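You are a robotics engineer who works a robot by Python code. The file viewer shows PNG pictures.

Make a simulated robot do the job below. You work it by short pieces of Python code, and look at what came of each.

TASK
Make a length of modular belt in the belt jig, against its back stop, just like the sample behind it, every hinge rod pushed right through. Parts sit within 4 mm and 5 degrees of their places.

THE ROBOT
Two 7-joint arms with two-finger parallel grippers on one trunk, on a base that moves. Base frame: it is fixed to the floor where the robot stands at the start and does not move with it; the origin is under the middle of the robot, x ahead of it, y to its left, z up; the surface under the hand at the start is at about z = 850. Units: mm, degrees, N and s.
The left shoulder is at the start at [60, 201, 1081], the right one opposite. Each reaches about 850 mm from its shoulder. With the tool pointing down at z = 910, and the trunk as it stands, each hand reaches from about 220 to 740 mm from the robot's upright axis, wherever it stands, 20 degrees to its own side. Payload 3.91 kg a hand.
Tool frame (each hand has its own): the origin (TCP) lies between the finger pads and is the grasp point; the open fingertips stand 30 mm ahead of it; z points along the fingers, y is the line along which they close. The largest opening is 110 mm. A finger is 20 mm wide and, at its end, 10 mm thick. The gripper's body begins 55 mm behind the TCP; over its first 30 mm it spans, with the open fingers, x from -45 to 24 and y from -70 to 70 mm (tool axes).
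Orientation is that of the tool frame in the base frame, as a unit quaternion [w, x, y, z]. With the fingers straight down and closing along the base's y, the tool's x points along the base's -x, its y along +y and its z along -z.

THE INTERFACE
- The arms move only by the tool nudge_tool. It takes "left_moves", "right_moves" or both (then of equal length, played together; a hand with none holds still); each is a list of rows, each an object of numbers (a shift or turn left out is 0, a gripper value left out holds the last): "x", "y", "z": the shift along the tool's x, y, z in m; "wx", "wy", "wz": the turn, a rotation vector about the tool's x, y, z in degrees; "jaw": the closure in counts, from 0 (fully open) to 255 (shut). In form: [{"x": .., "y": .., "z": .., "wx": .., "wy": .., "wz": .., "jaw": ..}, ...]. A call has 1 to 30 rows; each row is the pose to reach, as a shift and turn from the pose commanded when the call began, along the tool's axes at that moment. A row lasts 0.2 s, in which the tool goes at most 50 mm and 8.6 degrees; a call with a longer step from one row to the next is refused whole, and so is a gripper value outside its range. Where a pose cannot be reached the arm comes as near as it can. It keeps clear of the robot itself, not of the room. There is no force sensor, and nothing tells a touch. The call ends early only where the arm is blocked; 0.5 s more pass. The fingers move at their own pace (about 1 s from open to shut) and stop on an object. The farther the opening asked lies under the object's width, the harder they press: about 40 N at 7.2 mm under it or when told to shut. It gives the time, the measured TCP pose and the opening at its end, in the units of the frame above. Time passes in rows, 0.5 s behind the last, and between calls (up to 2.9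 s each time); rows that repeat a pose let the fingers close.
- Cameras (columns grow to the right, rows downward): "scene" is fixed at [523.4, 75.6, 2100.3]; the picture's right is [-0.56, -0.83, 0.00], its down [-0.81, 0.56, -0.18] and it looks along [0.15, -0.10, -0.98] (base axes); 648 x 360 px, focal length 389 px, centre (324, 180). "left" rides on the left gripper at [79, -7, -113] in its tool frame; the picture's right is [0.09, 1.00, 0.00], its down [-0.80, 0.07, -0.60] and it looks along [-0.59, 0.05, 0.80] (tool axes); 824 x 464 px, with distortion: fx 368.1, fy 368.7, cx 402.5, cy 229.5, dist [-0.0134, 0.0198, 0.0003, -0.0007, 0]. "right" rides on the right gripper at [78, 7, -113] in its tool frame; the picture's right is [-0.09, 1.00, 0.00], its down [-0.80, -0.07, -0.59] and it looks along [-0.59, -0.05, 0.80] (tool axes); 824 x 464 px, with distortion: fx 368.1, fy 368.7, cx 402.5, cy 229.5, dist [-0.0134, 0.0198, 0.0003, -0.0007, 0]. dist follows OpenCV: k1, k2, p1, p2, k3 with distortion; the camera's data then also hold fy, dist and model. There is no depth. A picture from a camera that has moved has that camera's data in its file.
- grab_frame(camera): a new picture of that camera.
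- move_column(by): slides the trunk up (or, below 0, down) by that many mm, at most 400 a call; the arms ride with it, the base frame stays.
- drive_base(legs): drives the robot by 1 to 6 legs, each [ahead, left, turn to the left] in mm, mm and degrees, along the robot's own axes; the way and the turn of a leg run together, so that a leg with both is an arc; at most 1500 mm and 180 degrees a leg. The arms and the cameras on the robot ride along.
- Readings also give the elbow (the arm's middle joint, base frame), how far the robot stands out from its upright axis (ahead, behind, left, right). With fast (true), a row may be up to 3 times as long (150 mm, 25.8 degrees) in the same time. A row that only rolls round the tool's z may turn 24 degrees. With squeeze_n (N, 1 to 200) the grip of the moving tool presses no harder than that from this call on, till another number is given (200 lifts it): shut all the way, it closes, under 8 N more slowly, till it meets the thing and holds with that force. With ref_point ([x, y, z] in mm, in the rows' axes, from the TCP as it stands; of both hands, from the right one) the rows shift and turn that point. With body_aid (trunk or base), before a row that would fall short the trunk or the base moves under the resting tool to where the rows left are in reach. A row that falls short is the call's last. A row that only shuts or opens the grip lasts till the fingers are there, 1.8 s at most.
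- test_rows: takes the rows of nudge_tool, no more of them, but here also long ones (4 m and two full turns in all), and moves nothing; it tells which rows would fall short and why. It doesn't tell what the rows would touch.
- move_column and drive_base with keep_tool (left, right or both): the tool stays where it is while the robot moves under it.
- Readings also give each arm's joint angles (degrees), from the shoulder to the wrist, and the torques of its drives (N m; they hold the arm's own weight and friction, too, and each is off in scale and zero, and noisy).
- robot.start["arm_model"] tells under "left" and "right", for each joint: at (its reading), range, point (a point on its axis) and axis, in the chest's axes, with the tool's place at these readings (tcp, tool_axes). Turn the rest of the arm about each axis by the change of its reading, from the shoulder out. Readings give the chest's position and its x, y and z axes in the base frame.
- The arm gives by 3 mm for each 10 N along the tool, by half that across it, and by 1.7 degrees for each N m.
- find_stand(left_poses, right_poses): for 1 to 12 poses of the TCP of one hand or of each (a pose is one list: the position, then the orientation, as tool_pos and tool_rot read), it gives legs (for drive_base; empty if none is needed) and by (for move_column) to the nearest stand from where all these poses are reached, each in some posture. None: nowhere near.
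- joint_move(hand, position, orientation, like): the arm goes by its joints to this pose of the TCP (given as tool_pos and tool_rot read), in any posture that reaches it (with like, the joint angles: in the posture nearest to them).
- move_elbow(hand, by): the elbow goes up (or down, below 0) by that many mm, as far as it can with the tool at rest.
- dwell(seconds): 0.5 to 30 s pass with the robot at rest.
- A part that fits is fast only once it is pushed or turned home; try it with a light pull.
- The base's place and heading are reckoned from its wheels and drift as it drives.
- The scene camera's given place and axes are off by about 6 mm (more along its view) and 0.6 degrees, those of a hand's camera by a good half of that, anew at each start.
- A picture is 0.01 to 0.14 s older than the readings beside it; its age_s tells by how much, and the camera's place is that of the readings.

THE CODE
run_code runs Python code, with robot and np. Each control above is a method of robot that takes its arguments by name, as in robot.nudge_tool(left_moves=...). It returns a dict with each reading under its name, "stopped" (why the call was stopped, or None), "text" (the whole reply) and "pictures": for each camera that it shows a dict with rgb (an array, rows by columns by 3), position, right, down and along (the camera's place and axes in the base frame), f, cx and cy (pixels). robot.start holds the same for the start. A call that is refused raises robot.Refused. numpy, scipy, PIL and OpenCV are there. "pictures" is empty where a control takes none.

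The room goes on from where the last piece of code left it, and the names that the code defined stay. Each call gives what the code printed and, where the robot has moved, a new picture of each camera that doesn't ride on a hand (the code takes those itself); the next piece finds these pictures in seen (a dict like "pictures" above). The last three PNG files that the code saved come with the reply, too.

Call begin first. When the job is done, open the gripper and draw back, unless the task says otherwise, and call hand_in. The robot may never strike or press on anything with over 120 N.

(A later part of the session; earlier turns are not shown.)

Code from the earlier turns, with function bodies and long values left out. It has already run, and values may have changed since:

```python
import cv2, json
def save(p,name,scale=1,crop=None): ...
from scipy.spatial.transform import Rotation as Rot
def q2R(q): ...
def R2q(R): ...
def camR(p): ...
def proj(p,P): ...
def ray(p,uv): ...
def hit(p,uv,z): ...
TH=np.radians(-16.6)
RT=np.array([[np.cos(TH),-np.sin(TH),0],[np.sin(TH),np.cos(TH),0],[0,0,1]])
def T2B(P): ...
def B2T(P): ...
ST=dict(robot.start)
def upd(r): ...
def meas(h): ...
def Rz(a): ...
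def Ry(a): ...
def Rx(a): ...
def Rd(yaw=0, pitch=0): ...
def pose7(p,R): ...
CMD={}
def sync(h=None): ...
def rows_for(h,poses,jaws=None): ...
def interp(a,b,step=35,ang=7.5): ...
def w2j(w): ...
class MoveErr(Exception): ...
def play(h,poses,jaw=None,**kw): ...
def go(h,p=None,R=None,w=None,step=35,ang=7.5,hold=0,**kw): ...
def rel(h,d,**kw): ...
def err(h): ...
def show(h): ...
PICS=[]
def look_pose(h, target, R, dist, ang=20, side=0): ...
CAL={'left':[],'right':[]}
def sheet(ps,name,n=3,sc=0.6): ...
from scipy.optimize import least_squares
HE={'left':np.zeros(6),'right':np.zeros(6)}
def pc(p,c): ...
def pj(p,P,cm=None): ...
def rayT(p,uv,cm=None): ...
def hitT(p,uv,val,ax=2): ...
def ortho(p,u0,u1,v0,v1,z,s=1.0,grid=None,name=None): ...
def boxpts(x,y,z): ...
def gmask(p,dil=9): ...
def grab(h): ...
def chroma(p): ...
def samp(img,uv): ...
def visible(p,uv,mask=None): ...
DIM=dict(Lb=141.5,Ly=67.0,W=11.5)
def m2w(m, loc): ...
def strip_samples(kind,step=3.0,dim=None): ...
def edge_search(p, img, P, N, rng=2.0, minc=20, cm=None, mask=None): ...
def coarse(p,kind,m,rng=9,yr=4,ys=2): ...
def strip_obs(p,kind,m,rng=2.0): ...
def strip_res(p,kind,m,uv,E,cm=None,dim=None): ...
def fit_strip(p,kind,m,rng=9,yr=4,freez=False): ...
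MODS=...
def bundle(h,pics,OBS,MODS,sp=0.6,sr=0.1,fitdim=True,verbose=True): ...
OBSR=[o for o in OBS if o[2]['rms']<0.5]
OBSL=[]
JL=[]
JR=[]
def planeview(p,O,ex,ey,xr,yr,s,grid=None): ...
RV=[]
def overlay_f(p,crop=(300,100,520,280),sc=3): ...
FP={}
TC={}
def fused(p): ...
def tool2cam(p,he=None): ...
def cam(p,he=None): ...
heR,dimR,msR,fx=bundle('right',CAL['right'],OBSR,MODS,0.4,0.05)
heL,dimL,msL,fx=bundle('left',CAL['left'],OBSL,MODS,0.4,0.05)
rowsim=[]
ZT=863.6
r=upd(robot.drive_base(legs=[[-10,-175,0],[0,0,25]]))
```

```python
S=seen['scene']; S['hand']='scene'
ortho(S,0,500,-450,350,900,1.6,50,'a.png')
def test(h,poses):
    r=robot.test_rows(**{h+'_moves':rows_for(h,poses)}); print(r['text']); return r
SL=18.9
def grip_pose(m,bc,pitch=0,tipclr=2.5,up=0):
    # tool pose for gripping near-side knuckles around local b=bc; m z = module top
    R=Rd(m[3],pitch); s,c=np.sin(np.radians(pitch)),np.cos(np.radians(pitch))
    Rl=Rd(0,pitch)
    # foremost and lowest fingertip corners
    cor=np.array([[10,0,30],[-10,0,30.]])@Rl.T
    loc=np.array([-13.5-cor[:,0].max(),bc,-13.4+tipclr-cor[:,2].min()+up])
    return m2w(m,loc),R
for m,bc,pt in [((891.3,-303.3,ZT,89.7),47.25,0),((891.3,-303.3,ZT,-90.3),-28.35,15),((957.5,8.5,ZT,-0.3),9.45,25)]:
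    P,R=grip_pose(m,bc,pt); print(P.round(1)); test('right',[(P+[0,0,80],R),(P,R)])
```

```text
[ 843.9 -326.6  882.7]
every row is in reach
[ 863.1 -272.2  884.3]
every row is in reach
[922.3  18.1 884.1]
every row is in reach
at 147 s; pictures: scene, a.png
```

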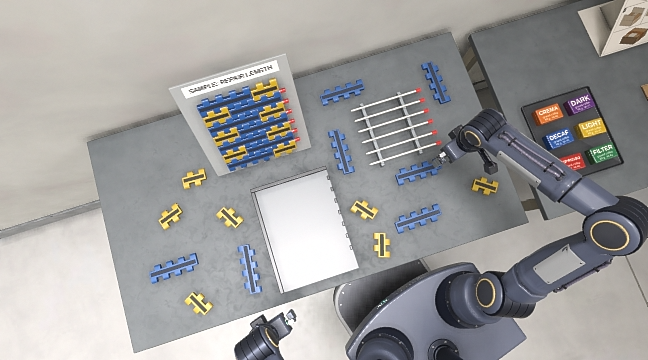

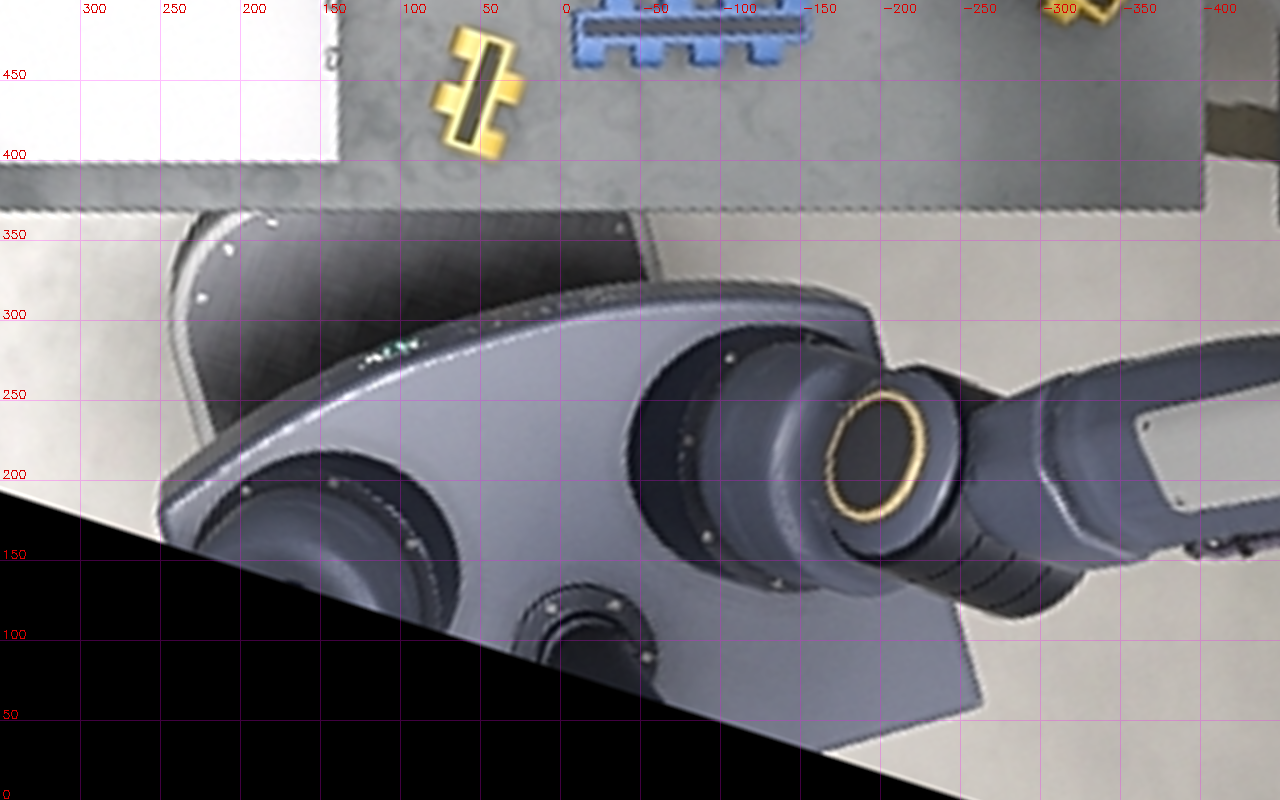

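```python
BC={'b':9.45,'y':-9.45}; GW={'b':55.4,'y':17.6}
def draw_mod(im,p,kind,m,sc,col=(255,0,0),cm=None):
    n=8 if kind=='b' else 4; L=n*SL/2-0.65; pts=[]
    for i in range(n):
        b0=n*SL/2-i*SL-0.65; b1=b0-17.6
        pts+= [(-11.5,b0,0),(-19,b0,0),(-19,b1,0),(-11.5,b1,0)] if i%2==0 else [(-11.5,b0,0),(-11.5,b1,0)]
    pts=np.array(pts); pts=np.vstack([pts,pts*[-1,-1,1]])
    uv=(pj(p,m2w(m,pts),cm)+0.5)*sc-0.5
    cv2.polylines(im,[(uv*16).round().astype(np.int32)],True,col,1,cv2.LINE_AA,4)
def view(p,name=None,mods=(),crop=(150,20,680,300),sc=2.5):
    im=cv2.resize(p['rgb'],None,fx=sc,fy=sc,interpolation=cv2.INTER_CUBIC)
    for k,m in mods: draw_mod(im,p,k,m,sc)
    c=[int(x*sc) for x in crop]; im=np.rot90(im[c[1]:c[3],c[0]:c[2]],2).copy()
    if name: save(im,name)
    return im
def correct(h,p,P,R,**kw):
    t,Rt=fused(p); d=P-t; dR=R@Rt.T
    go(h,CMD[h][0]+d,dR@CMD[h][1],**kw)
def perr(p,P,R):
    t,Rt=fused(p); return P-t, Rot.from_matrix(R@Rt.T).as_rotvec(degrees=True)
PK={}
def hover(h,n,yaw=None,bc=None,pitch=0,gw=None,zsafe=990,tipclr=2.5):
    k,m=MODS[n]; m=np.array(m,float)
    if yaw is not None: m[3]+=180*round((yaw-m[3])/180)
    bc=BC[k] if bc is None else bc; gw=GW[k] if gw is None else gw
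    P,R=grip_pose(m,bc,pitch,tipclr)
    if CMD[h][0][2]<zsafe-1: go(h,np.r_[CMD[h][0][:2],zsafe])
    go(h,np.r_[P[:2],zsafe],R,w=gw+9)
    go(h,P+[0,0,55],hold=1); p=grab(h); f=fit_strip(p,k,m,12,6)
    assert f and f['rms']<0.35,('no fit',f and f['rms'])
    m=f['m']; P,R=grip_pose(m,bc,pitch,tipclr,17); correct(h,p,P,R,step=20,hold=1)
    for it in range(4):
        p=grab(h); f=fit_strip(p,k,m,3,1); assert f and f['rms']<0.35,('no fit2',f and f['rms'])
        m=f['m']; P,R=grip_pose(m,bc,pitch,tipclr,17); e,w=perr(p,P,R)
        print(n,'hover',m.round(2),f['ends'],round(f['rms'],2),'err',e.round(2),w.round(2))
        if np.abs(e).max()<0.7 and np.abs(w).max()<0.4: break
        if it<3: correct(h,p,P,R,hold=1)
    MODS[n]=(k,m); PK[h]=dict(n=n,k=k,m=m,bc=bc,pitch=pitch,gw=gw,p=p,tipclr=tipclr,e=e)
    return p
p=hover('right','b6',yaw=90,bc=47.25,zsafe=980); view(p,'a.png',[MODS['b6']]); show('right')
```

```text
b6 hover [ 890.31 -303.94  863.6    89.78] [6, 6] 0.1 err [-0.25  0.54 -1.54] [ 0.11  0.09 -0.04]
b6 hover [ 891.12 -304.17  863.6    89.81] [6, 6] 0.12 err [-0.6   0.18  0.27] [ 0.19  0.13 -0.01]
right pos [ 844.7 -327.4  899.2] err [ 0.9  -0.26  1.48] [ 0.05 -0.14 -0.11] w 64.4 q [35.9, 67.2, 37.2, 27.5, -53.2, 83.4, -92.6]
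at 153 s; pictures: scene, a.png
```

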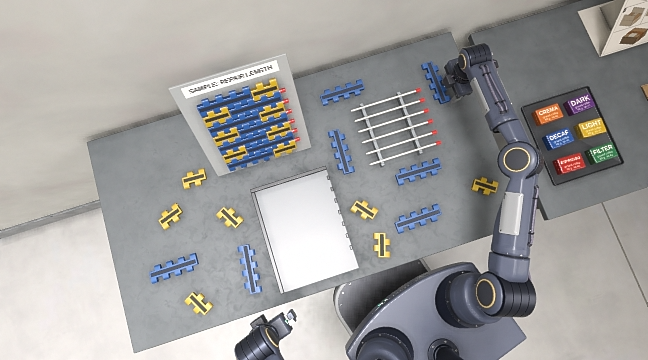

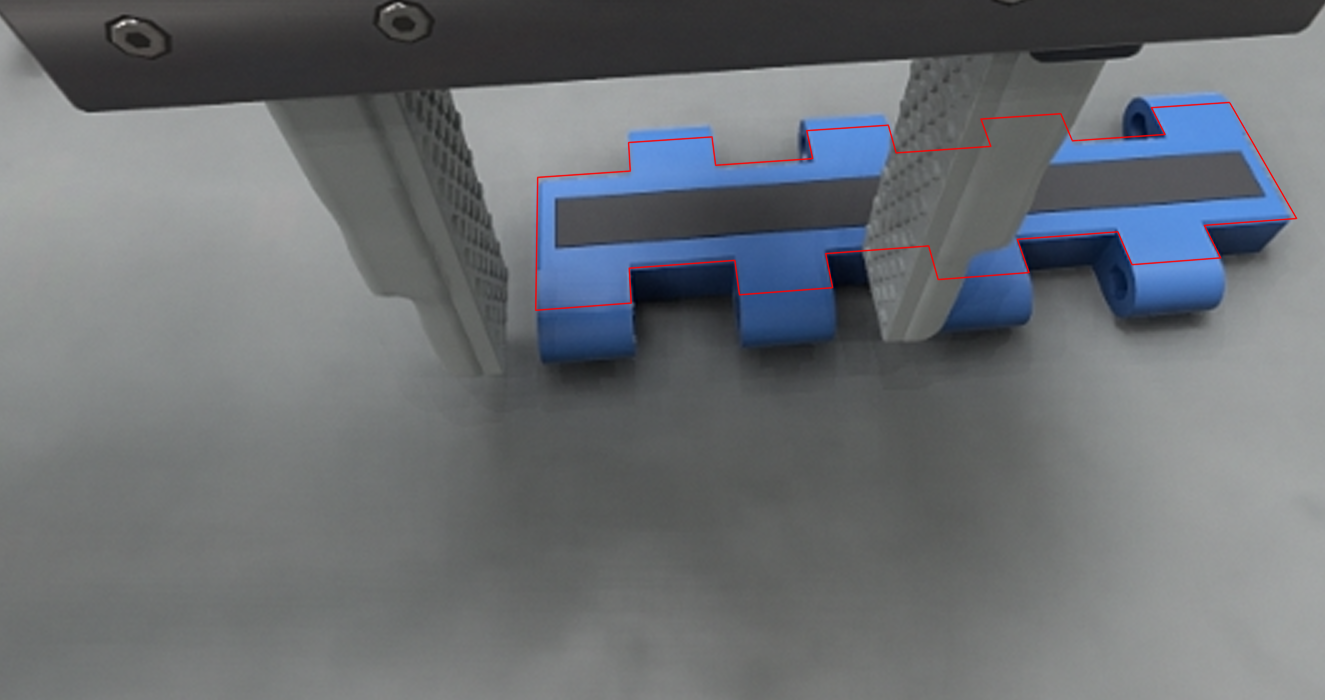

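```python
def in_tool(p,m):  # module pose in tool frame
    t,R=fused(p); return R.T@(np.array(m[:3])-t), R.T@Rz(m[3])
def held_fit(p,k,T,free=(0,1,5),rng=(2.5,1.2),prior=(3,3,0.5,0.3,0.5,2)):
    # T=(pos,R) of the module in the tool frame; refine with strip edges
    cm=tool2cam(p); P,N,E=strip_samples(k); x=np.zeros(6); free=list(free)
    def TT(x): return T[0]+T[1]@x[:3], T[1]@Rot.from_rotvec(np.radians(x[3:])).as_matrix()
    for r in rng:
        t,R=TT(x); uv,ok,_=edge_search(p,chroma(p),P@R.T+t,N@R.T,r,cm=cm); uv,e=uv[ok],E[ok]
        if len(uv)<10: return None
        def f(y):
            xx=np.zeros(6); xx[free]=y; t,R=TT(xx)
            return np.r_[strip_res(p,k,(0,0,0,0),uv,e,(R.T@(cm[0]-t),R.T@cm[1]))/0.3,y/np.array(prior)[free]]
        s=least_squares(f,x[free],loss='soft_l1'); x[free]=s.x
    return dict(T=TT(x),x=x,rms=0.3*float(np.sqrt(np.mean(s.fun[:len(uv)]**2))),n=len(uv),ends=[int(((e[:,0]==1)&(e[:,1]==q)).sum()) for q in(1,-1)])
def grasp(h,force=35,lift=12):
    K=PK[h]; k=K['k']
    rel(h,K['e']+[0,0,-17],step=6,hold=1)
    p0=grab(h); f=fit_strip(p0,k,K['m'],3,1); P,R=grip_pose(f['m'],K['bc'],K['pitch'],K['tipclr']); e,w=perr(p0,P,R)
    print('down: module',f['m'].round(2),'err',e.round(2),w.round(2))
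    assert np.abs(e[:2]).max()<2.0 and abs(e[2])<3,'bad descent'
    if abs(e[2])>1.0: rel(h,[0,0,e[2]],hold=1)
    go(h,w=0,hold=3,squeeze_n=force); p1=grab(h); f=fit_strip(p1,k,f['m'],3,2); T=in_tool(p1,f['m'])
    print('closed w',ST[h+'_gripper_width'],'module',f['m'].round(2),'in tool',T[0].round(2))
    rel(h,[0,0,lift],step=6,hold=1); p2=grab(h); g=held_fit(p2,k,T)
    print('lifted w',ST[h+'_gripper_width'],'slip',g['x'].round(2),round(g['rms'],2),g['ends'])
    K['T']=g['T']; K['pics']=(p0,p1,p2); return p2
def held_pose(h,p=None):
    t,R=fused(p) if p is not None else meas(h); T=PK[h]['T']; return t+R@T[0],R@T[1]
p=grasp('right'); save(np.vstack([view(q,crop=(200,60,680,260),sc=2.2) for q in PK['right']['pics']]),'a.png')
```

```text
down: module [ 890.51 -303.83  863.6    89.69] err [ 0.02 -0.29  0.1 ] [ 0.23 -0.   -0.14]
closed w 55.5 module [ 891.23 -304.48  863.6    89.78] in tool [-23.01 -47.11  18.6 ]
lifted w 55.5 slip [0.   0.01 0.   0.   0.   0.  ] 0.12 [0, 6]
at 157 s; pictures: scene, a.png
```

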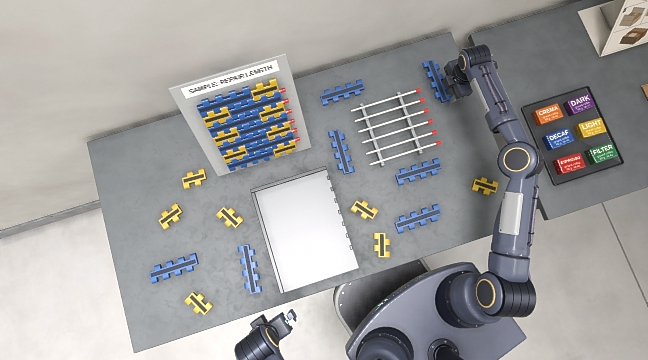

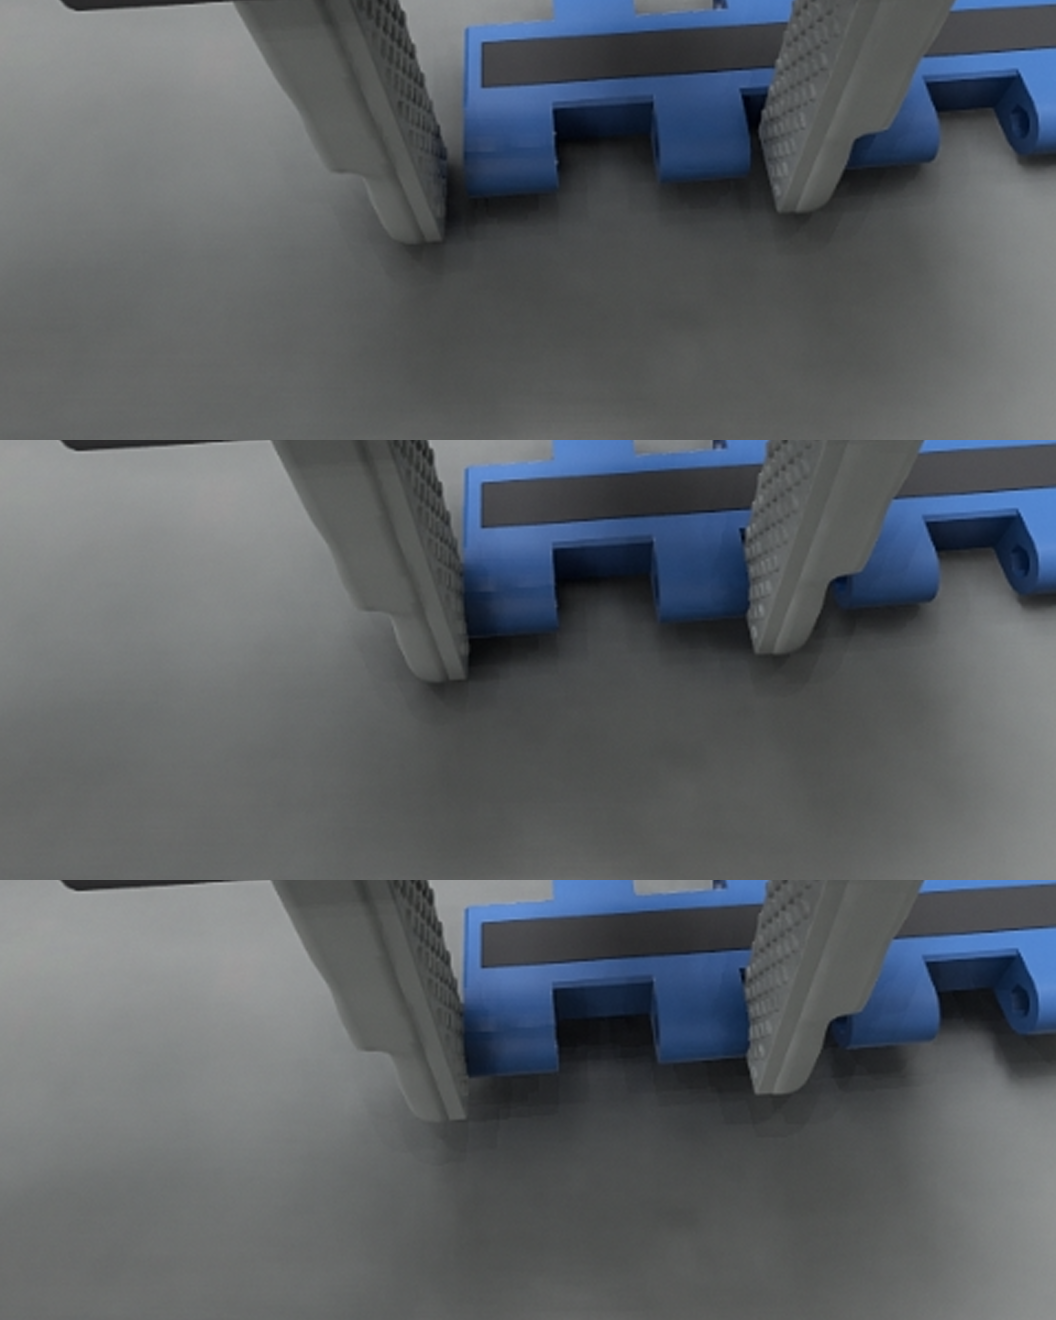

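```python
def tool_for(h,m):
    T=PK[h]['T']; R=Rz(m[3])@T[1].T; return np.array(m[:3])-R@T[0],R
def put_table(h,m,zsafe=960):
    K=PK[h]; P,R=tool_for(h,m)
    go(h,np.r_[CMD[h][0][:2],zsafe],step=25); go(h,np.r_[P[:2],zsafe],R,step=30,ang=6)
    go(h,P+[0,0,10],step=20,hold=1); p=grab(h); g=held_fit(p,K['k'],K['T']); print('slip',g['x'].round(2),round(g['rms'],2))
    correct(h,p,P+[0,0,0.3],R,step=5,hold=1)
    go(h,w=K['gw']+9,hold=2); rel(h,[0,0,20],step=8); rel(h,[0,0,35],hold=1)
    p=grab(h); f=fit_strip(p,K['k'],m,4,2); print('put',f['m'].round(2),round(f['rms'],2)); MODS[K['n']]=(K['k'],f['m'])
    go(h,np.r_[CMD[h][0][:2],1000]); return p
p=put_table('right',(632,-318,ZT,0)); view(p,'a.png',[MODS['b6']],crop=(0,0,824,330),sc=1.6)
go('right',(560,-150,1060),Rd(16,0))
a=np.radians(ST['robot x, y, heading'][2])-TH
d=np.array([-4,165.]); legs=[[float(d[0]*np.cos(a)+d[1]*np.sin(a)),float(-d[0]*np.sin(a)+d[1]*np.cos(a)),0]]
r=upd(robot.drive_base(legs=legs)); sync()
print(ST['robot x, y, heading'],B2T(ST['chest position'])); show('left'); show('right')
for pt in(12,15,18,21):
    P,R=grip_pose((957.5,8.5,ZT,-0.3),9.45,pt); print(pt,P.round(1)); test('right',[(P+[0,0,80],R),(P,R)])
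```

```text
slip [0.03 0.01 0.   0.   0.   0.01] 0.13
put [ 632.52 -318.63  863.6    -0.35] 0.11
[158.8, 130.5, -1.1] [ 114.74632295  170.59150439 1080.        ]
left pos [ 331.6  580.8 1078. ] err [0. 0. 0.] [0. 0. 0.] w 110.0 q [1.4, -5.1, -10.0, 113.5, -22.1, 69.0, -4.1]
right pos [ 557.5   14.8 1061.6] err [0. 0. 0.] [0. 0. 0.] w 64.2 q [33.6, 8.9, 37.3, 108.6, -27.4, 68.1, 14.4]
12 [928.   18.1 884.1]
right hand would fall short: row 1, 2 (row 1: joint 4 at its end (1 is at the shoulder); short by 16.0 mm and 1.0 degrees; no clear posture reaches the last pose from here; it does with the base 100.0 mm ahead and 0.0 to the left; it does with the tool turned by [14.0, -26.0, 4.0] degrees about the base axes; with body_aid the robot looks for a place from which the rows are in reach)
15 [926.6  18.1 884.3]
every row is in reach
18 [925.3  18.1 884.3]
every row is in reach
21 [924.   18.1 884.3]
every row is in reach
at 172 s; pictures: scene, a.png
```

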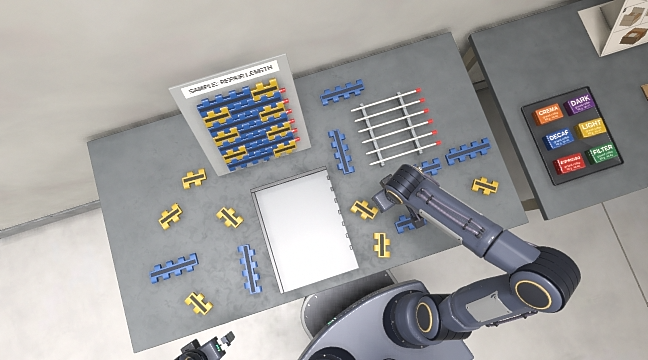

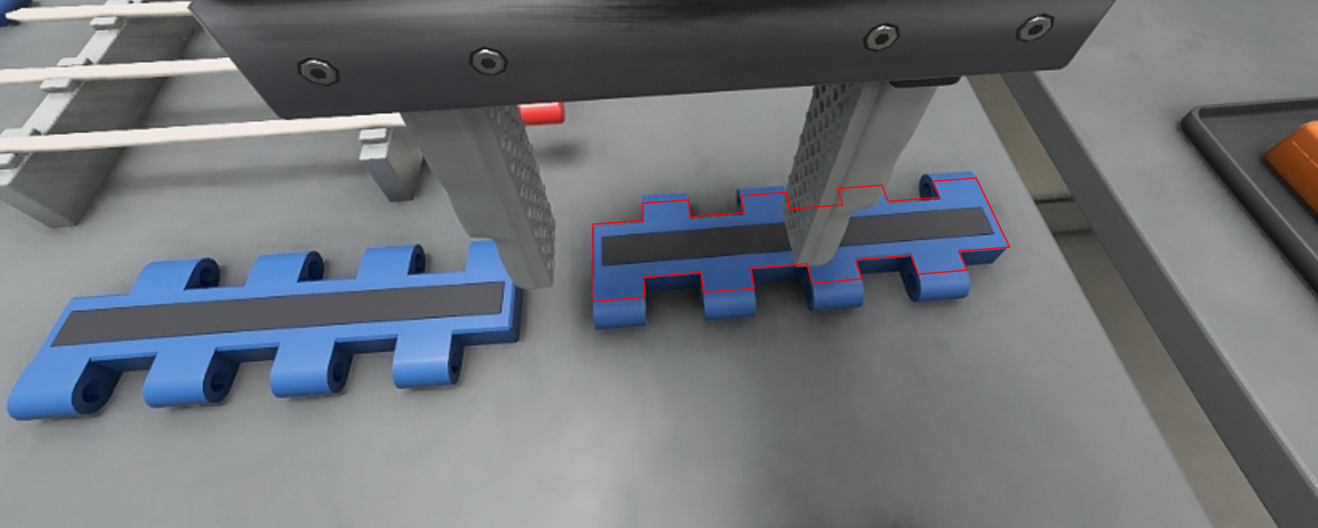

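```python
MODS['b5']=('b',np.array([957.5,8.5,ZT,-0.3]))
p=hover('right','b5',pitch=19,zsafe=970,tipclr=2.0); view(p,'a.png',[MODS['b5']],crop=(0,0,824,330),sc=1.6); show('right')
```

```text
Traceback (most recent call last):
  File "code28", line 3, in <module>
    p=hover('right','b5',pitch=19,zsafe=970,tipclr=2.0); view(p,'a.png',[MODS['b5']],crop=(0,0,824,330),sc=1.6); show('right')
  File "code25", line 34, in hover
    p=grab(h); f=fit_strip(p,k,m,3,1); assert f and f['rms']<0.35,('no fit2',f and f['rms'])
                                              ^^^^^^^^^^^^^^^^^^^
AssertionError: ('no fit2', None)
at 176 s; pictures: scene
```

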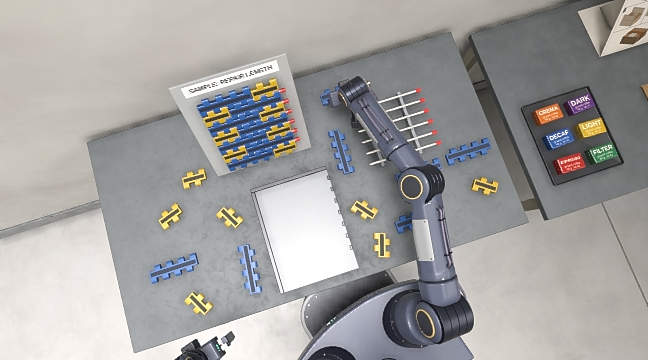

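```python
p=PICS[-1]; f0=fit_strip(PICS[-2],'b',MODS['b5'][1],12,6); print(f0['m'],f0['ends'],f0['rms'])
q=dict(p); im=p['rgb'].copy(); im[gmask(p),0]//=2; q['rgb']=im
view(q,'a.png',[('b',f0['m'])],crop=(100,0,724,330),sc=2.2); show('right')
```

```text
[956.24431219   8.42263705 863.6         -0.20042637] [6, 6] 0.10259985029368862
right pos [922.5  16.6 900.9] err [-1.39 -0.72  0.67] [ 0.13  0.02 -0.32] w 64.2 q [18.2, 71.1, 25.0, 29.3, -48.7, 61.9, 14.7]
at 176 s; pictures: a.png
```

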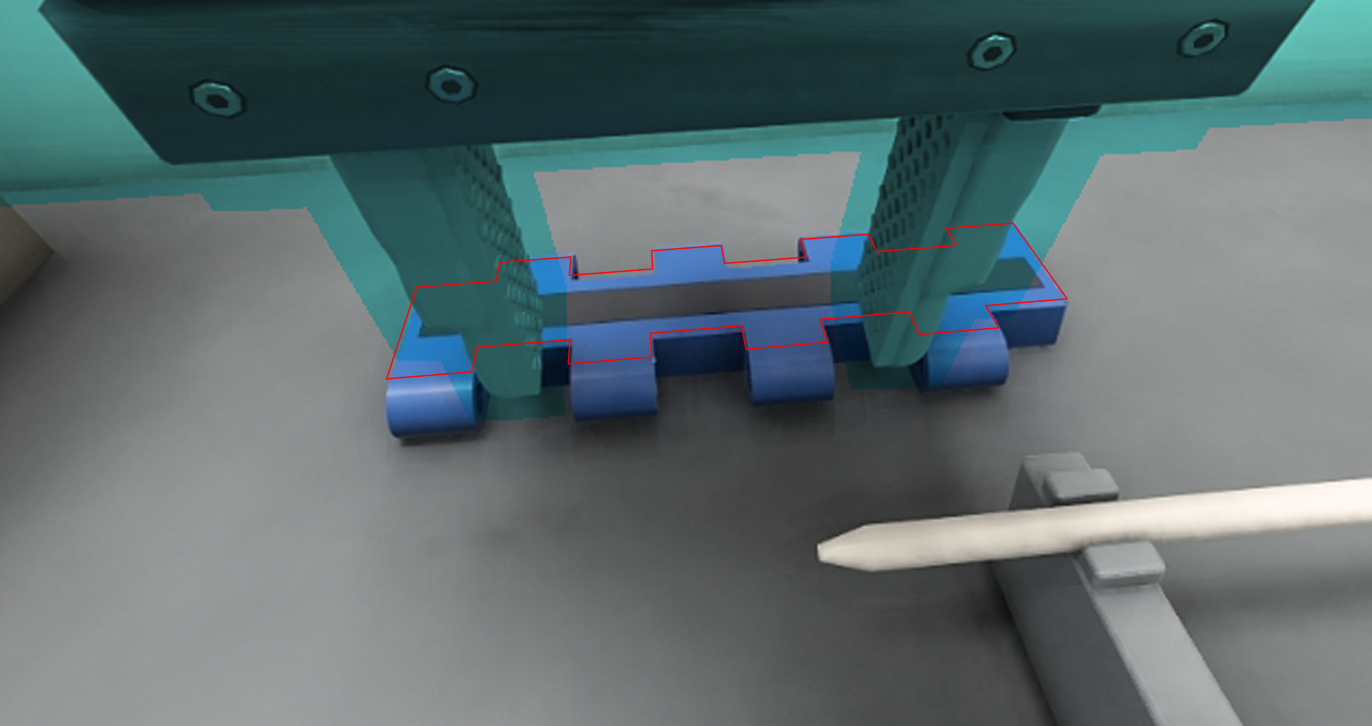

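```python
def gmask(p,dil=3):
    m=np.zeros(p['rgb'].shape[:2],np.uint8)
    if p['hand']=='scene': return m>0
    cm=tool2cam(p); w=p.get('w',110)/2
    boxes=[boxpts([-30,24],[-72,72],[-55,-85])]
    for s in(1,-1):
        boxes+= [boxpts([-10,10],[s*w,s*(w+10)],[30,0]),boxpts([-10,10.5],[s*w,s*(w+15)],[5,-55]),boxpts([-15,18],[s*w,s*(w+18)],[-48,-60])]
    for b in boxes:
        c=(b-cm[0])@cm[1]; uv=np.stack([p['f']*c[:,0]/c[:,2]+p['cx'],p['f']*c[:,1]/c[:,2]+p['cy']],1)
        cv2.fillConvexPoly(m,cv2.convexHull(np.clip(uv,-3000,3000).astype(np.int32)),1)
    cv2.fillConvexPoly(m,np.array([[20,464],[804,464],[700,330],[124,330]],np.int32),1)
    return cv2.dilate(m,np.ones((2*dil+1,2*dil+1),np.uint8))>0
for q in PICS: q.pop('gm',None)
def mod_samples(kind,kn=True):
    P,N,E=strip_samples(kind); P=list(P);N=list(N);E=list(map(tuple,E))
    if kn:
        n=8 if kind=='b' else 4
        for i in range(0,n,2):
            b0=n*SL/2-i*SL-0.65; b1=b0-17.6
            for a in(-14.,-17.):
                for s in(1,-1):
                    P+=[(s*a,s*b0,0),(s*a,s*b1,0)]; N+=[(0,-s,0),(0,s,0)]; E+=[(2,s),(2,s)]
    return np.array(P,float),np.array(N,float),np.array(E)
def gen_res(p,uv,P,N,cm):  # cm: camera in module frame
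    C,d=rayT(p,uv,cm); X=C+d*(-C[2]/d[:,2])[:,None]; return ((X-P)*N).sum(1)
def fit_T(p,k,T,cm,free=(0,1,5),rng=(2.2,1.2),prior=(5,5,1,0.3,0.5,3),kn=True,mask=None):
    P,N,E=mod_samples(k,kn); x=np.zeros(6); free=list(free)
    def TT(x): return T[0]+T[1]@x[:3], T[1]@Rot.from_rotvec(np.radians(x[3:])).as_matrix()
    for r in rng:
        t,R=TT(x); uv,ok,_=edge_search(p,chroma(p),P@R.T+t,N@R.T,r,cm=cm,mask=mask); uv,e=uv[ok],E[ok]
        if (e[:,0]==0).sum()<8 or (e[:,0]>0).sum()<3: return None
        sg=np.where(e[:,0]==2,0.7,0.25)
        def f(y):
            xx=np.zeros(6); xx[free]=y; t,R=TT(xx)
            return np.r_[gen_res(p,uv,P[ok],N[ok],(R.T@(cm[0]-t),R.T@cm[1]))/sg,y/np.array(prior)[free]]
        s=least_squares(f,x[free],loss='soft_l1'); x[free]=s.x
    res=s.fun[:len(uv)]*sg
    return dict(T=TT(x),x=x,rms=float(np.sqrt(np.mean(res[e[:,0]<2]**2))),n=len(uv),ends=[int(((e[:,0]==1)&(e[:,1]==q)).sum()) for q in(1,-1)]+[int((e[:,0]==2).sum())],kres=res[e[:,0]==2])
def held_fit(p,k,T,**kw): return fit_T(p,k,T,tool2cam(p),**kw)
def fit_strip(p,kind,m,rng=9,yr=4,freez=False,kn=True,mask=None):
    m=np.array(m,float)
    if rng: m=coarse(p,kind,m,rng,yr,ys=min(2,yr) if yr else 1)
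    g=fit_T(p,kind,(m[:3],Rz(m[3])),cam(p),free=(0,1,2,5) if freez else (0,1,5),kn=kn,mask=mask)
    if g: g['m']=np.r_[g['T'][0],m[3]+g['x'][5]]
    return g
for kn in(True,False):
    f=fit_strip(p,'b',f0['m'],3,1,kn=kn); print(f['m'].round(2),f['ends'],f['rms'],f['kres'].round(1))
def hover_fine(h,n,bc,pitch,gw,tipclr):
    k,m=MODS[n]
    for it in range(4):
        p=grab(h); f=fit_strip(p,k,m,3,1); assert f and f['rms']<0.35,('no fit2',f and f['rms'])
        m=f['m']; P,R=grip_pose(m,bc,pitch,tipclr,17); e,w=perr(p,P,R)
        print(n,'hover',m.round(2),f['ends'],round(f['rms'],2),'err',e.round(2),w.round(2))
        if np.abs(e).max()<0.8 and np.abs(w).max()<0.4: break
        if it<3: correct(h,p,P,R,hold=1)
    MODS[n]=(k,m); PK[h]=dict(n=n,k=k,m=m,bc=bc,pitch=pitch,gw=gw,p=p,tipclr=tipclr,e=e)
    return p
def hover(h,n,yaw=None,bc=None,pitch=0,gw=None,zsafe=990,tipclr=2.5):
    k,m=MODS[n]; m=np.array(m,float)
    if yaw is not None: m[3]+=180*round((yaw-m[3])/180)
    bc=BC[k] if bc is None else bc; gw=GW[k] if gw is None else gw
    P,R=grip_pose(m,bc,pitch,tipclr)
    if CMD[h][0][2]<zsafe-1: go(h,np.r_[CMD[h][0][:2],zsafe])
    go(h,np.r_[P[:2],zsafe],R,w=gw+9)
    go(h,P+[0,0,62],hold=1); p=grab(h); f=fit_strip(p,k,m,12,6)
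    assert f and f['rms']<0.35,('no fit',f and f['rms'])
    m=f['m']; MODS[n]=(k,m); P,R=grip_pose(m,bc,pitch,tipclr,17); correct(h,p,P,R,step=20,hold=1)
    return hover_fine(h,n,bc,pitch,gw,tipclr)
MODS['b5']=('b',f0['m'])
hover_fine('right','b5',9.45,19,55.4,2.0)
p=grasp('right',40); save(np.vstack([view(q,crop=(180,90,680,280),sc=2.2) for q in PK['right']['pics']]),'a.png')
```

```text
[955.25   8.16 863.6   -0.32] [0, 6, 20] 0.10839645023367965 [ 0.4  0.4  0.3 -0.2  0.   0.3 -0.2  0.   0.3 -0.1 -0.1  0.3  0.1 -0.1 -0.1  0.3 -0.1 -0.3 -0.1 -0.4]
[955.25   8.25 863.6   -0.32] [0, 6, 0] 0.10308774648355794 []
b5 hover [955.26   8.16 863.6   -0.34] [0, 6, 20] 0.12 err [-0.28  0.86 -0.2 ] [-0.1   0.07  0.12]
b5 hover [954.86   9.17 863.6   -0.4 ] [0, 6, 18] 0.12 err [-0.48  0.52  1.88] [-0.19 -0.01 -0.54]
b5 hover [955.76   7.78 863.6   -0.27] [0, 6, 20] 0.12 err [ 1.41 -1.55 -1.67] [ 0.38 -0.26  0.08]
b5 hover [956.08   8.1  863.6   -0.3 ] [0, 6, 20] 0.11 err [-0.36 -0.   -0.  ] [0.1  0.31 0.13]
down: module [954.9    8.48 863.6   -0.32] err [-1.14  0.02  0.18] [0.1  0.33 0.1 ]
closed w 55.2 module [956.21   7.88 863.6   -0.33] in tool [-23.87  -9.33  30.58]
lifted w 55.2 slip [-0.   -0.01  0.    0.    0.    0.01] 0.13 [0, 6, 18]
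at 182 s; pictures: scene, a.png
```

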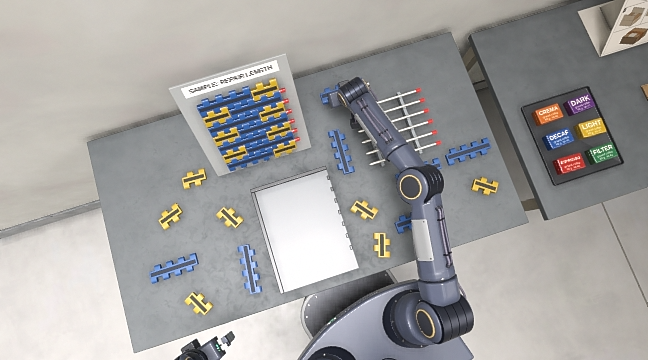

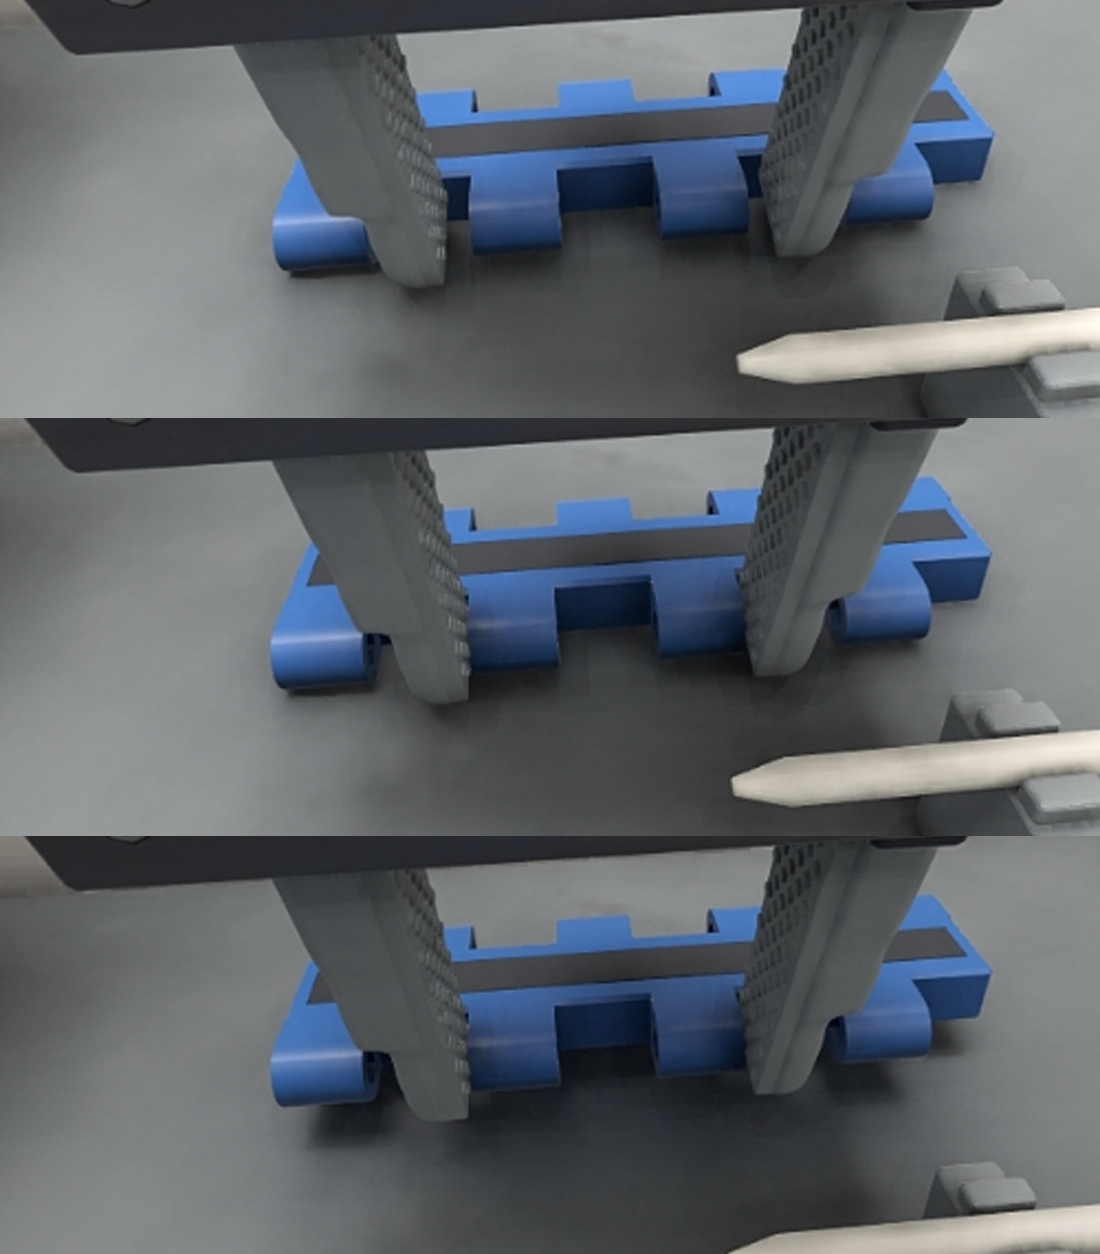

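```python
go('right',np.r_[CMD['right'][0][:2],980],step=20)
go('right',(600,0,1020),step=30,ang=6)
a=np.radians(ST['robot x, y, heading'][2])-TH; c=B2T(ST['chest position'])
r=upd(robot.drive_base(legs=[[0,0,float(-np.degrees(a))],[float(131-c[0]),float(180-c[1]),0]])); sync()
print(ST['robot x, y, heading'],B2T(ST['chest position'])); show('left'); show('right')
p=grab('right'); g=held_fit(p,'b',PK['right']['T']); print(g['x'].round(2),g['rms'])
# repeatability of the left arm, seen against a module
go('left',(540,690,980),Rd(0,0),w=110); go('left',(590,694,960),hold=1)
def relcam(p,k,m):
    f=fit_strip(p,k,m,6,2,freez=True); t,R=fused(p); return f['m'],t-f['m'][:3]
for i in range(10):
    p=grab('left'); m,d=relcam(p,'b',MODS['b3'][1]); print(i,ST['time'],m.round(2),'tool-mod',d.round(2),'meas-cmd',(fused(p)[0]-CMD['left'][0]).round(2))
    if i<6: go('left')
    else: upd(robot.dwell(seconds=1))
```

```text
[173.7, 137.0, -16.8] [ 131.31409402  180.12192735 1080.        ]
left pos [ 449.7  514.2 1079.7] err [0. 0. 0.] [0. 0. 0.] w 110.0 q [1.4, -5.3, -10.0, 113.6, -22.1, 69.0, -4.1]
right pos [ 548.6 -116.  1021.5] err [0. 0. 0.] [0. 0. 0.] w 55.2 q [29.1, 8.1, 26.7, 118.5, -43.4, 40.9, 39.8]
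[-0.    0.02  0.    0.    0.    0.03] 0.12443087934759041
0 191.4 [574.06 692.2  864.97  -0.57] tool-mod [18.08  2.72 95.61] meas-cmd [2.14 0.92 0.59]
1 191.6 [574.11 692.13 864.91  -0.62] tool-mod [18.26  2.76 95.55] meas-cmd [2.36 0.89 0.45]
2 191.9 [574.04 692.11 864.88  -0.61] tool-mod [18.17  2.78 95.57] meas-cmd [2.22 0.9  0.46]
3 192.2 [574.03 692.12 864.84  -0.62] tool-mod [18.13  2.82 95.62] meas-cmd [2.15 0.93 0.46]
4 192.5 [574.05 692.12 864.84  -0.61] tool-mod [18.15  2.83 95.62] meas-cmd [2.2  0.95 0.46]
5 192.8 [574.07 692.13 864.82  -0.61] tool-mod [18.13  2.82 95.64] meas-cmd [2.2  0.95 0.46]
6 193.1 [574.06 692.11 864.86  -0.62] tool-mod [18.14  2.84 95.59] meas-cmd [2.2  0.95 0.46]
7 194.1 [574.06 692.11 864.87  -0.62] tool-mod [18.14  2.84 95.59] meas-cmd [2.2  0.95 0.46]
8 195.1 [574.07 692.08 864.85  -0.62] tool-mod [18.14  2.81 95.61] meas-cmd [2.22 0.9  0.46]
9 196.1 [574.07 692.11 864.85  -0.61] tool-mod [18.13  2.84 95.61] meas-cmd [2.2  0.95 0.46]
at 197 s; pictures: scene
```

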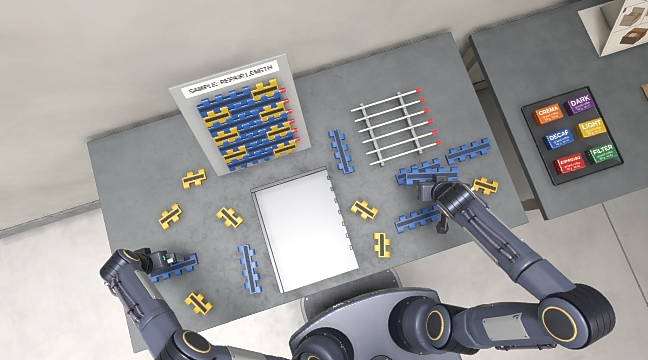

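```python
def relpose(p,k,m):
    f=fit_strip(p,k,m,6,2,freez=True); t,R=fused(p); return Rz(f['m'][3]).T@(t-f['m'][:3]), f
d0=None; c0=CMD['left'][0].copy()
for st in [(0,0,0),(1,0,0),(1,0,0),(0,1,0),(0,1,0),(0,-1,0),(0,-.5,0),(0,0,-1),(0,0,1),(-5,0,0),(5,0,0),(5,0,0),(0,5,0),(0,-5,0),(0,0,-5),(-7,-.5,5)]:
    t0=ST['time']; rel('left',st,hold=1); p=grab('left'); d,f=relpose(p,'b',MODS['b3'][1])
    if d0 is None: d0=d; m0=fused(p)[0]
    c=CMD['left'][0]-c0
    print(st,round(ST['time']-t0,1),'vision-cmd',(d-d0-c).round(2),'reading-cmd',(fused(p)[0]-m0-c).round(2),'yaw',round(f['m'][3],2))
```

```text
(0, 0, 0) 0.5 vision-cmd [0. 0. 0.] reading-cmd [0. 0. 0.] yaw -0.62
(1, 0, 0) 0.5 vision-cmd [-0.07  0.48  0.12] reading-cmd [-0.14  0.32 -0.91] yaw -0.61
(1, 0, 0) 0.5 vision-cmd [-0.26 -0.23  0.09] reading-cmd [-0.34 -0.06 -0.99] yaw -0.52
(0, 1, 0) 0.5 vision-cmd [ 0.89 -0.9   0.24] reading-cmd [ 1.35 -1.31 -0.09] yaw -0.63
(0, 1, 0) 0.5 vision-cmd [ 0.98 -1.12  0.41] reading-cmd [ 1.33 -0.92 -0.56] yaw -0.58
(0, -1, 0) 0.5 vision-cmd [ 0.55 -0.47 -0.45] reading-cmd [ 1.13  0.17 -1.08] yaw -0.57
(0, -0.5, 0) 0.7 vision-cmd [ 0.18 -0.2  -0.62] reading-cmd [ 0.78  0.51 -1.08] yaw -0.51
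(0, 0, -1) 0.5 vision-cmd [ 0.23 -0.2   0.51] reading-cmd [0.84 0.48 0.03] yaw -0.57
(0, 0, 1) 0.5 vision-cmd [ 0.25 -0.2  -0.51] reading-cmd [ 0.83  0.48 -0.97] yaw -0.57
(-5, 0, 0) 0.6 vision-cmd [ 0.9  -0.13 -0.17] reading-cmd [ 0.95  0.17 -0.78] yaw -0.61
(5, 0, 0) 0.6 vision-cmd [ 0.15 -0.14 -0.24] reading-cmd [ 0.52 -0.28 -1.3 ] yaw -0.58
(5, 0, 0) 0.5 vision-cmd [ 0.23 -0.66 -0.8 ] reading-cmd [ 0.28 -1.4  -0.97] yaw -0.6
(0, 5, 0) 0.6 vision-cmd [ 0.5  -0.51  0.12] reading-cmd [ 0.39 -1.05 -0.5 ] yaw -0.62
(0, -5, 0) 0.6 vision-cmd [ 0.04 -0.2  -0.07] reading-cmd [-0.56 -0.44 -0.17] yaw -0.56
(0, 0, -5) 0.5 vision-cmd [ 0.81 -0.6  -0.13] reading-cmd [ 1.73 -0.49 -0.94] yaw -0.58
(-7, -0.5, 5) 0.5 vision-cmd [ 0.15 -1.07  0.18] reading-cmd [ 0.71 -0.77 -0.27] yaw -0.62
at 206 s; pictures: scene
```

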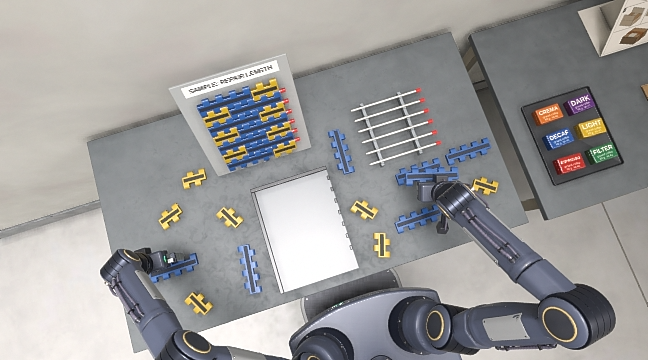

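```python
def gray(p):
    if 'g' not in p: p['g']=p['rgb'].astype(np.float32).mean(2)
    return p['g']
JD=dict(W=229.0,b0=-26.5,bp=37.9,bl=6.6)
def jig_samples(jd=None):
    jd=JD if jd is None else jd; P=[];N=[];E=[]
    for v in np.linspace(-222,-6,50): P.append((0,v,0));N.append((-1,0,0));E.append(0)
    for u in np.linspace(-310,-6,60): P.append((u,0,0));N.append((0,-1,0));E.append(1)
    for i in range(7):
        uc=jd['b0']-i*jd['bp']
        for d in(-3,-1,1,3): P.append((uc+d,-jd['W'],0));N.append((0,1,0));E.append(2)
        for d in(2.2,3,3.8): P.append((uc-jd['bl'],-jd['W']-d,0));N.append((-1,0,0));E.append(3)
    return np.array(P,float),np.array(N,float),np.array(E)
def jig_obs(p,J,rng,mask=None):
    P,N,E=jig_samples(); Pw=m2w(J,P); Nw=N@Rz(J[3]).T; C,_=cam(p)
    uv,ok,t=edge_search(p,gray(p),Pw,Nw,rng,minc=35,mask=mask)
    ok&=((C-Pw)*Nw).sum(1)>12
    ok&=(samp(chroma(p),pj(p,Pw+Nw*2))<22)&(samp(chroma(p),pj(p,Pw-Nw*1.5))<22)
    return uv[ok],np.nonzero(ok)[0]
def jig_fit(pics,J,shape=False,rngs=(5,2,1.5),freez=True,verbose=True):
    J=np.array(J,float); nv=len(pics)
    for rng in rngs:
        ob=[jig_obs(p,J,rng) for p in pics]; cms=[cam(p) for p in pics]
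        def f(x):
            jd=dict(JD); 
            if shape: jd.update(W=x[4],b0=x[5],bp=x[6])
            P,N,E=jig_samples(jd); R=Rz(x[3]); fx=x[7:].reshape(nv,3); out=[]
            for i,(p,(uv,ix)) in enumerate(zip(pics,ob)):
                if len(ix): out.append(gen_res(p,uv,P[ix],N[ix],(R.T@(cms[i][0]+fx[i]-x[:3]),R.T@cms[i][1]))/0.5)
            return np.concatenate(out+[x[7:]/0.5,(x[4:7]-[JD['W'],JD['b0'],JD['bp']])/5,[(x[2]-J[2])/(5 if freez else 0.02)]])
        s=least_squares(f,np.r_[J,JD['W'],JD['b0'],JD['bp'],np.zeros(3*nv)],loss='soft_l1'); J=s.x[:4]
    if verbose: print('J',J.round(2),'shape',s.x[4:7].round(2),'rms',round(0.5*np.sqrt(np.mean(s.fun**2)),2),[len(o[1]) for o in ob]); print(s.x[7:].reshape(nv,3).round(1).tolist())
    return J,s.x[4:7]
J0,sh=jig_fit(JR[1:4],(716,381.5,890,-0.3),True)
J1,sh=jig_fit(JL[:3],(717,381.5,890,-0.3),True)
J2,sh=jig_fit(JL[:3]+JR[1:4],(717,381.5,890,-0.3),True)
go('left',(560,600,1060))
JL2=[]
for P,R in [((540,320,1060),Rd(0,-10)),((680,280,1060),Rd(0,-15)),((690,330,990),Rd(0,0)),((600,260,1020),Rd(0,15))]:
    go('left',P,R,hold=2); JL2.append(grab('left'))
go('left',(480,540,1060),Rd(0,0))
J3,sh=jig_fit(JL2,J2,True)
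```

```text
J [716.77 381.91 890.25  -0.27] shape [229.96 -26.7   37.98] rms 0.13 [52, 77, 53]
[[-0.2, 0.2, -0.4], [-0.2, -0.2, 0.1], [0.7, 0.0, 0.2]]
J [717.87 382.48 888.97  -0.27] shape [230.52 -26.66  38.06] rms 0.13 [49, 73, 60]
[[-0.0, -0.1, -0.0], [0.1, -0.3, -0.4], [-0.1, 0.4, 0.6]]
J [717.34 382.22 889.75  -0.28] shape [230.11 -26.66  38.  ] rms 0.14 [59, 74, 62, 34, 77, 51]
[[-0.1, -0.1, -0.1], [-0.2, -0.3, -0.3], [-0.3, 0.3, 0.7], [-0.1, 0.1, -0.1], [0.2, -0.0, -0.2], [1.0, -0.1, 0.2]]
J [716.15 378.   890.41  -0.59] shape [229.61 -26.76  37.86] rms 0.16 [60, 84, 37, 68]
[[0.2, -0.2, 0.4], [-0.4, 0.7, -0.2], [0.4, -0.0, 0.4], [-0.1, -0.2, -1.2]]
at 217 s; pictures: scene
```

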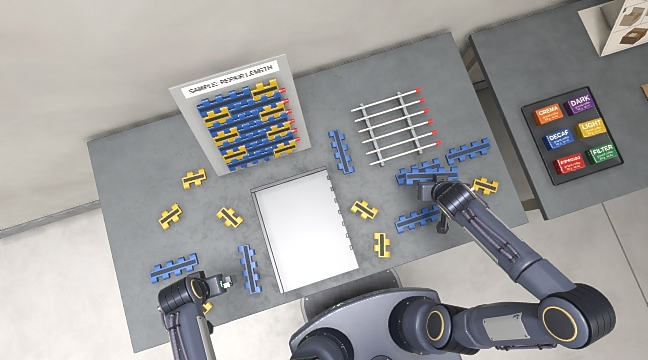

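```python
JD.update(W=229.9,b0=-26.7,bp=38.0,re=236.2,fe=321.0)
def jig_samples(jd=None):
    jd=JD if jd is None else jd; P=[];N=[];E=[]
    for v in np.linspace(-222,-6,50): P.append((0,v,0));N.append((-1,0,0));E.append(0)
    for u in np.linspace(-312,-6,75): P.append((u,0,0));N.append((0,-1,0));E.append(1)
    for i in range(7):
        uc=jd['b0']-i*jd['bp']
        for d in(-3,-1,1,3): P.append((uc+d,-jd['W'],0));N.append((0,1,0));E.append(2)
        for d in(2.2,3,3.8): P.append((uc-jd['bl'],-jd['W']-d,0));N.append((-1,0,0));E.append(3)
        for d in(14,19,24): P.append((uc-d,-jd['re'],0));N.append((0,1,0));E.append(4)
    for u in np.linspace(-314,-284,6): P.append((u,-jd['re'],0));N.append((0,1,0));E.append(4)
    for v in np.linspace(-228,-8,24): P.append((-jd['fe'],v,0));N.append((1,0,0));E.append(5)
    return np.array(P,float),np.array(N,float),np.array(E)
def colmask(p):
    if 'cmk' not in p:
        a=p['rgb'].astype(np.float32); p['cmk']=cv2.dilate(((chroma(p)>28)).astype(np.uint8),np.ones((9,9),np.uint8))>0
    if 'gm' not in p: p['gm']=gmask(p)
    return p['cmk']|p['gm']
def jig_obs(p,J,rng,mask=None):
    P,N,E=jig_samples(); Pw=m2w(J,P); Nw=N@Rz(J[3]).T; C,_=cam(p)
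    uv,ok,t=edge_search(p,gray(p),Pw,Nw,rng,minc=22,mask=colmask(p))
    ok&=(((C-Pw)*Nw).sum(1)>12)|(E>=4)
    return uv[ok],np.nonzero(ok)[0]
J=np.array([716.0,378.1,890.1,-0.59])
def loc(p,verbose=False,rngs=(3,1.5),st=1.0,sr=0.1):
    p.pop('tl',None); t0,R0_=fused(p); c,Rc=tool2cam(p); P,N,E=jig_samples(); x=np.zeros(6); RJ=Rz(J[3])
    def TT(x): return t0+x[:3],Rot.from_rotvec(np.radians(x[3:])).as_matrix()@R0_
    for rng in rngs:
        uv,ix=jig_obs(p,J,rng)
        if len(ix)<6: print('loc: too few'); return None
        sg=np.array([0.6,0.6,0.4,0.4,0.9,1.2])[E[ix]]
        def f(x):
            t,R=TT(x); return np.r_[gen_res(p,uv,P[ix],N[ix],(RJ.T@(t+R@c-J[:3]),RJ.T@R@Rc))/sg,x[:2]/st,x[2]/0.6,x[3:]/sr]
        s=least_squares(f,x,loss='soft_l1'); x=s.x; p['tl']=TT(x)
    res=s.fun[:len(ix)]*sg; p['loc']=x
    if verbose: print('loc',x.round(2),{int(e):(int((E[ix]==e).sum()),round(float(np.median(res[E[ix]==e])),2)) for e in set(E[ix])})
    return x
for p in JL2: loc(p,True)
def inJ(m): return np.r_[Rz(J[3]).T@(np.array(m[:3])-J[:3]),m[3]-J[3]]
def frJ(l): return np.r_[m2w(J,l[:3]),l[3]+J[3]]
VC=-114.9
def slot(r,k):
    left=(k=='b')==(r%2==1)
    v=VC+((37.8 if left else -37.8) if k=='b' else (75.6 if left else -75.6))
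    return np.array([-25.8-37.8*(r-1),v,13.4,0])
def held_m(h,p):
    t,R=held_pose(h,p); return np.r_[t,np.degrees(np.arctan2(-R[0,1],R[1,1]))],R
def look_held(h,verbose=True):
    K=PK[h]; p=grab(h); g=held_fit(p,K['k'],K['T'],rng=(2.2,1.2)); loc(p,verbose)
    if g is None: print('held fit failed')
    else:
        if np.abs(g['x']).max()>0.15: print('SLIP',g['x'].round(2))
        K['T']=g['T']
    m,R=held_m(h,p); l=inJ(m)
    if verbose: print('held in jig',l.round(2),'tilt',np.degrees(R[2,:2]).round(2))
    return p,l
h='right'; l=slot(1,'b')+[-10,0,12,0]; P,R=tool_for(h,frJ(l))
go(h,np.r_[P[:2],1000],R,step=30,ang=6); go(h,P,step=20,hold=2); p,l=look_held(h); show(h)
view(p,'a.png',crop=(0,0,824,330),sc=1.6);
```

```text
loc [-0.42 -0.08  0.52 -0.02  0.03  0.01] {1: (53, 0.01), 2: (12, 0.02), 3: (6, -0.01), 4: (10, 0.25)}
loc [-0.55  0.65 -0.12  0.01  0.04  0.03] {0: (43, -0.01), 1: (33, 0.01), 2: (12, -0.01), 3: (3, 0.2), 4: (6, 0.24)}
loc [ 0.16  0.15  0.2  -0.02  0.01  0.04] {0: (43, -0.03), 1: (14, 0.02), 2: (4, 0.06), 3: (3, 0.18), 4: (3, 0.13)}
loc [-0.51 -0.26 -1.26 -0.01  0.04 -0.02] {0: (45, 0.03), 1: (26, -0.01), 2: (8, -0.02), 3: (6, 0.0), 4: (8, -0.05)}
loc [-1.42 -0.23  0.35 -0.01  0.07 -0.02] {0: (10, -0.24), 1: (14, -0.04), 2: (7, 0.11), 3: (4, 0.06), 4: (2, -0.12)}
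held in jig [-35.06 -77.32  25.05   0.04] tilt [-0.02 -0.09]
right pos [649.  310.9 936. ] err [ 2.1  -0.26 -0.54] [-0.12 -0.07 -0.02] w 55.2 q [-24.5, 65.2, 27.6, 75.2, -65.5, 60.3, 77.2]
at 223 s; pictures: scene, a.png
```

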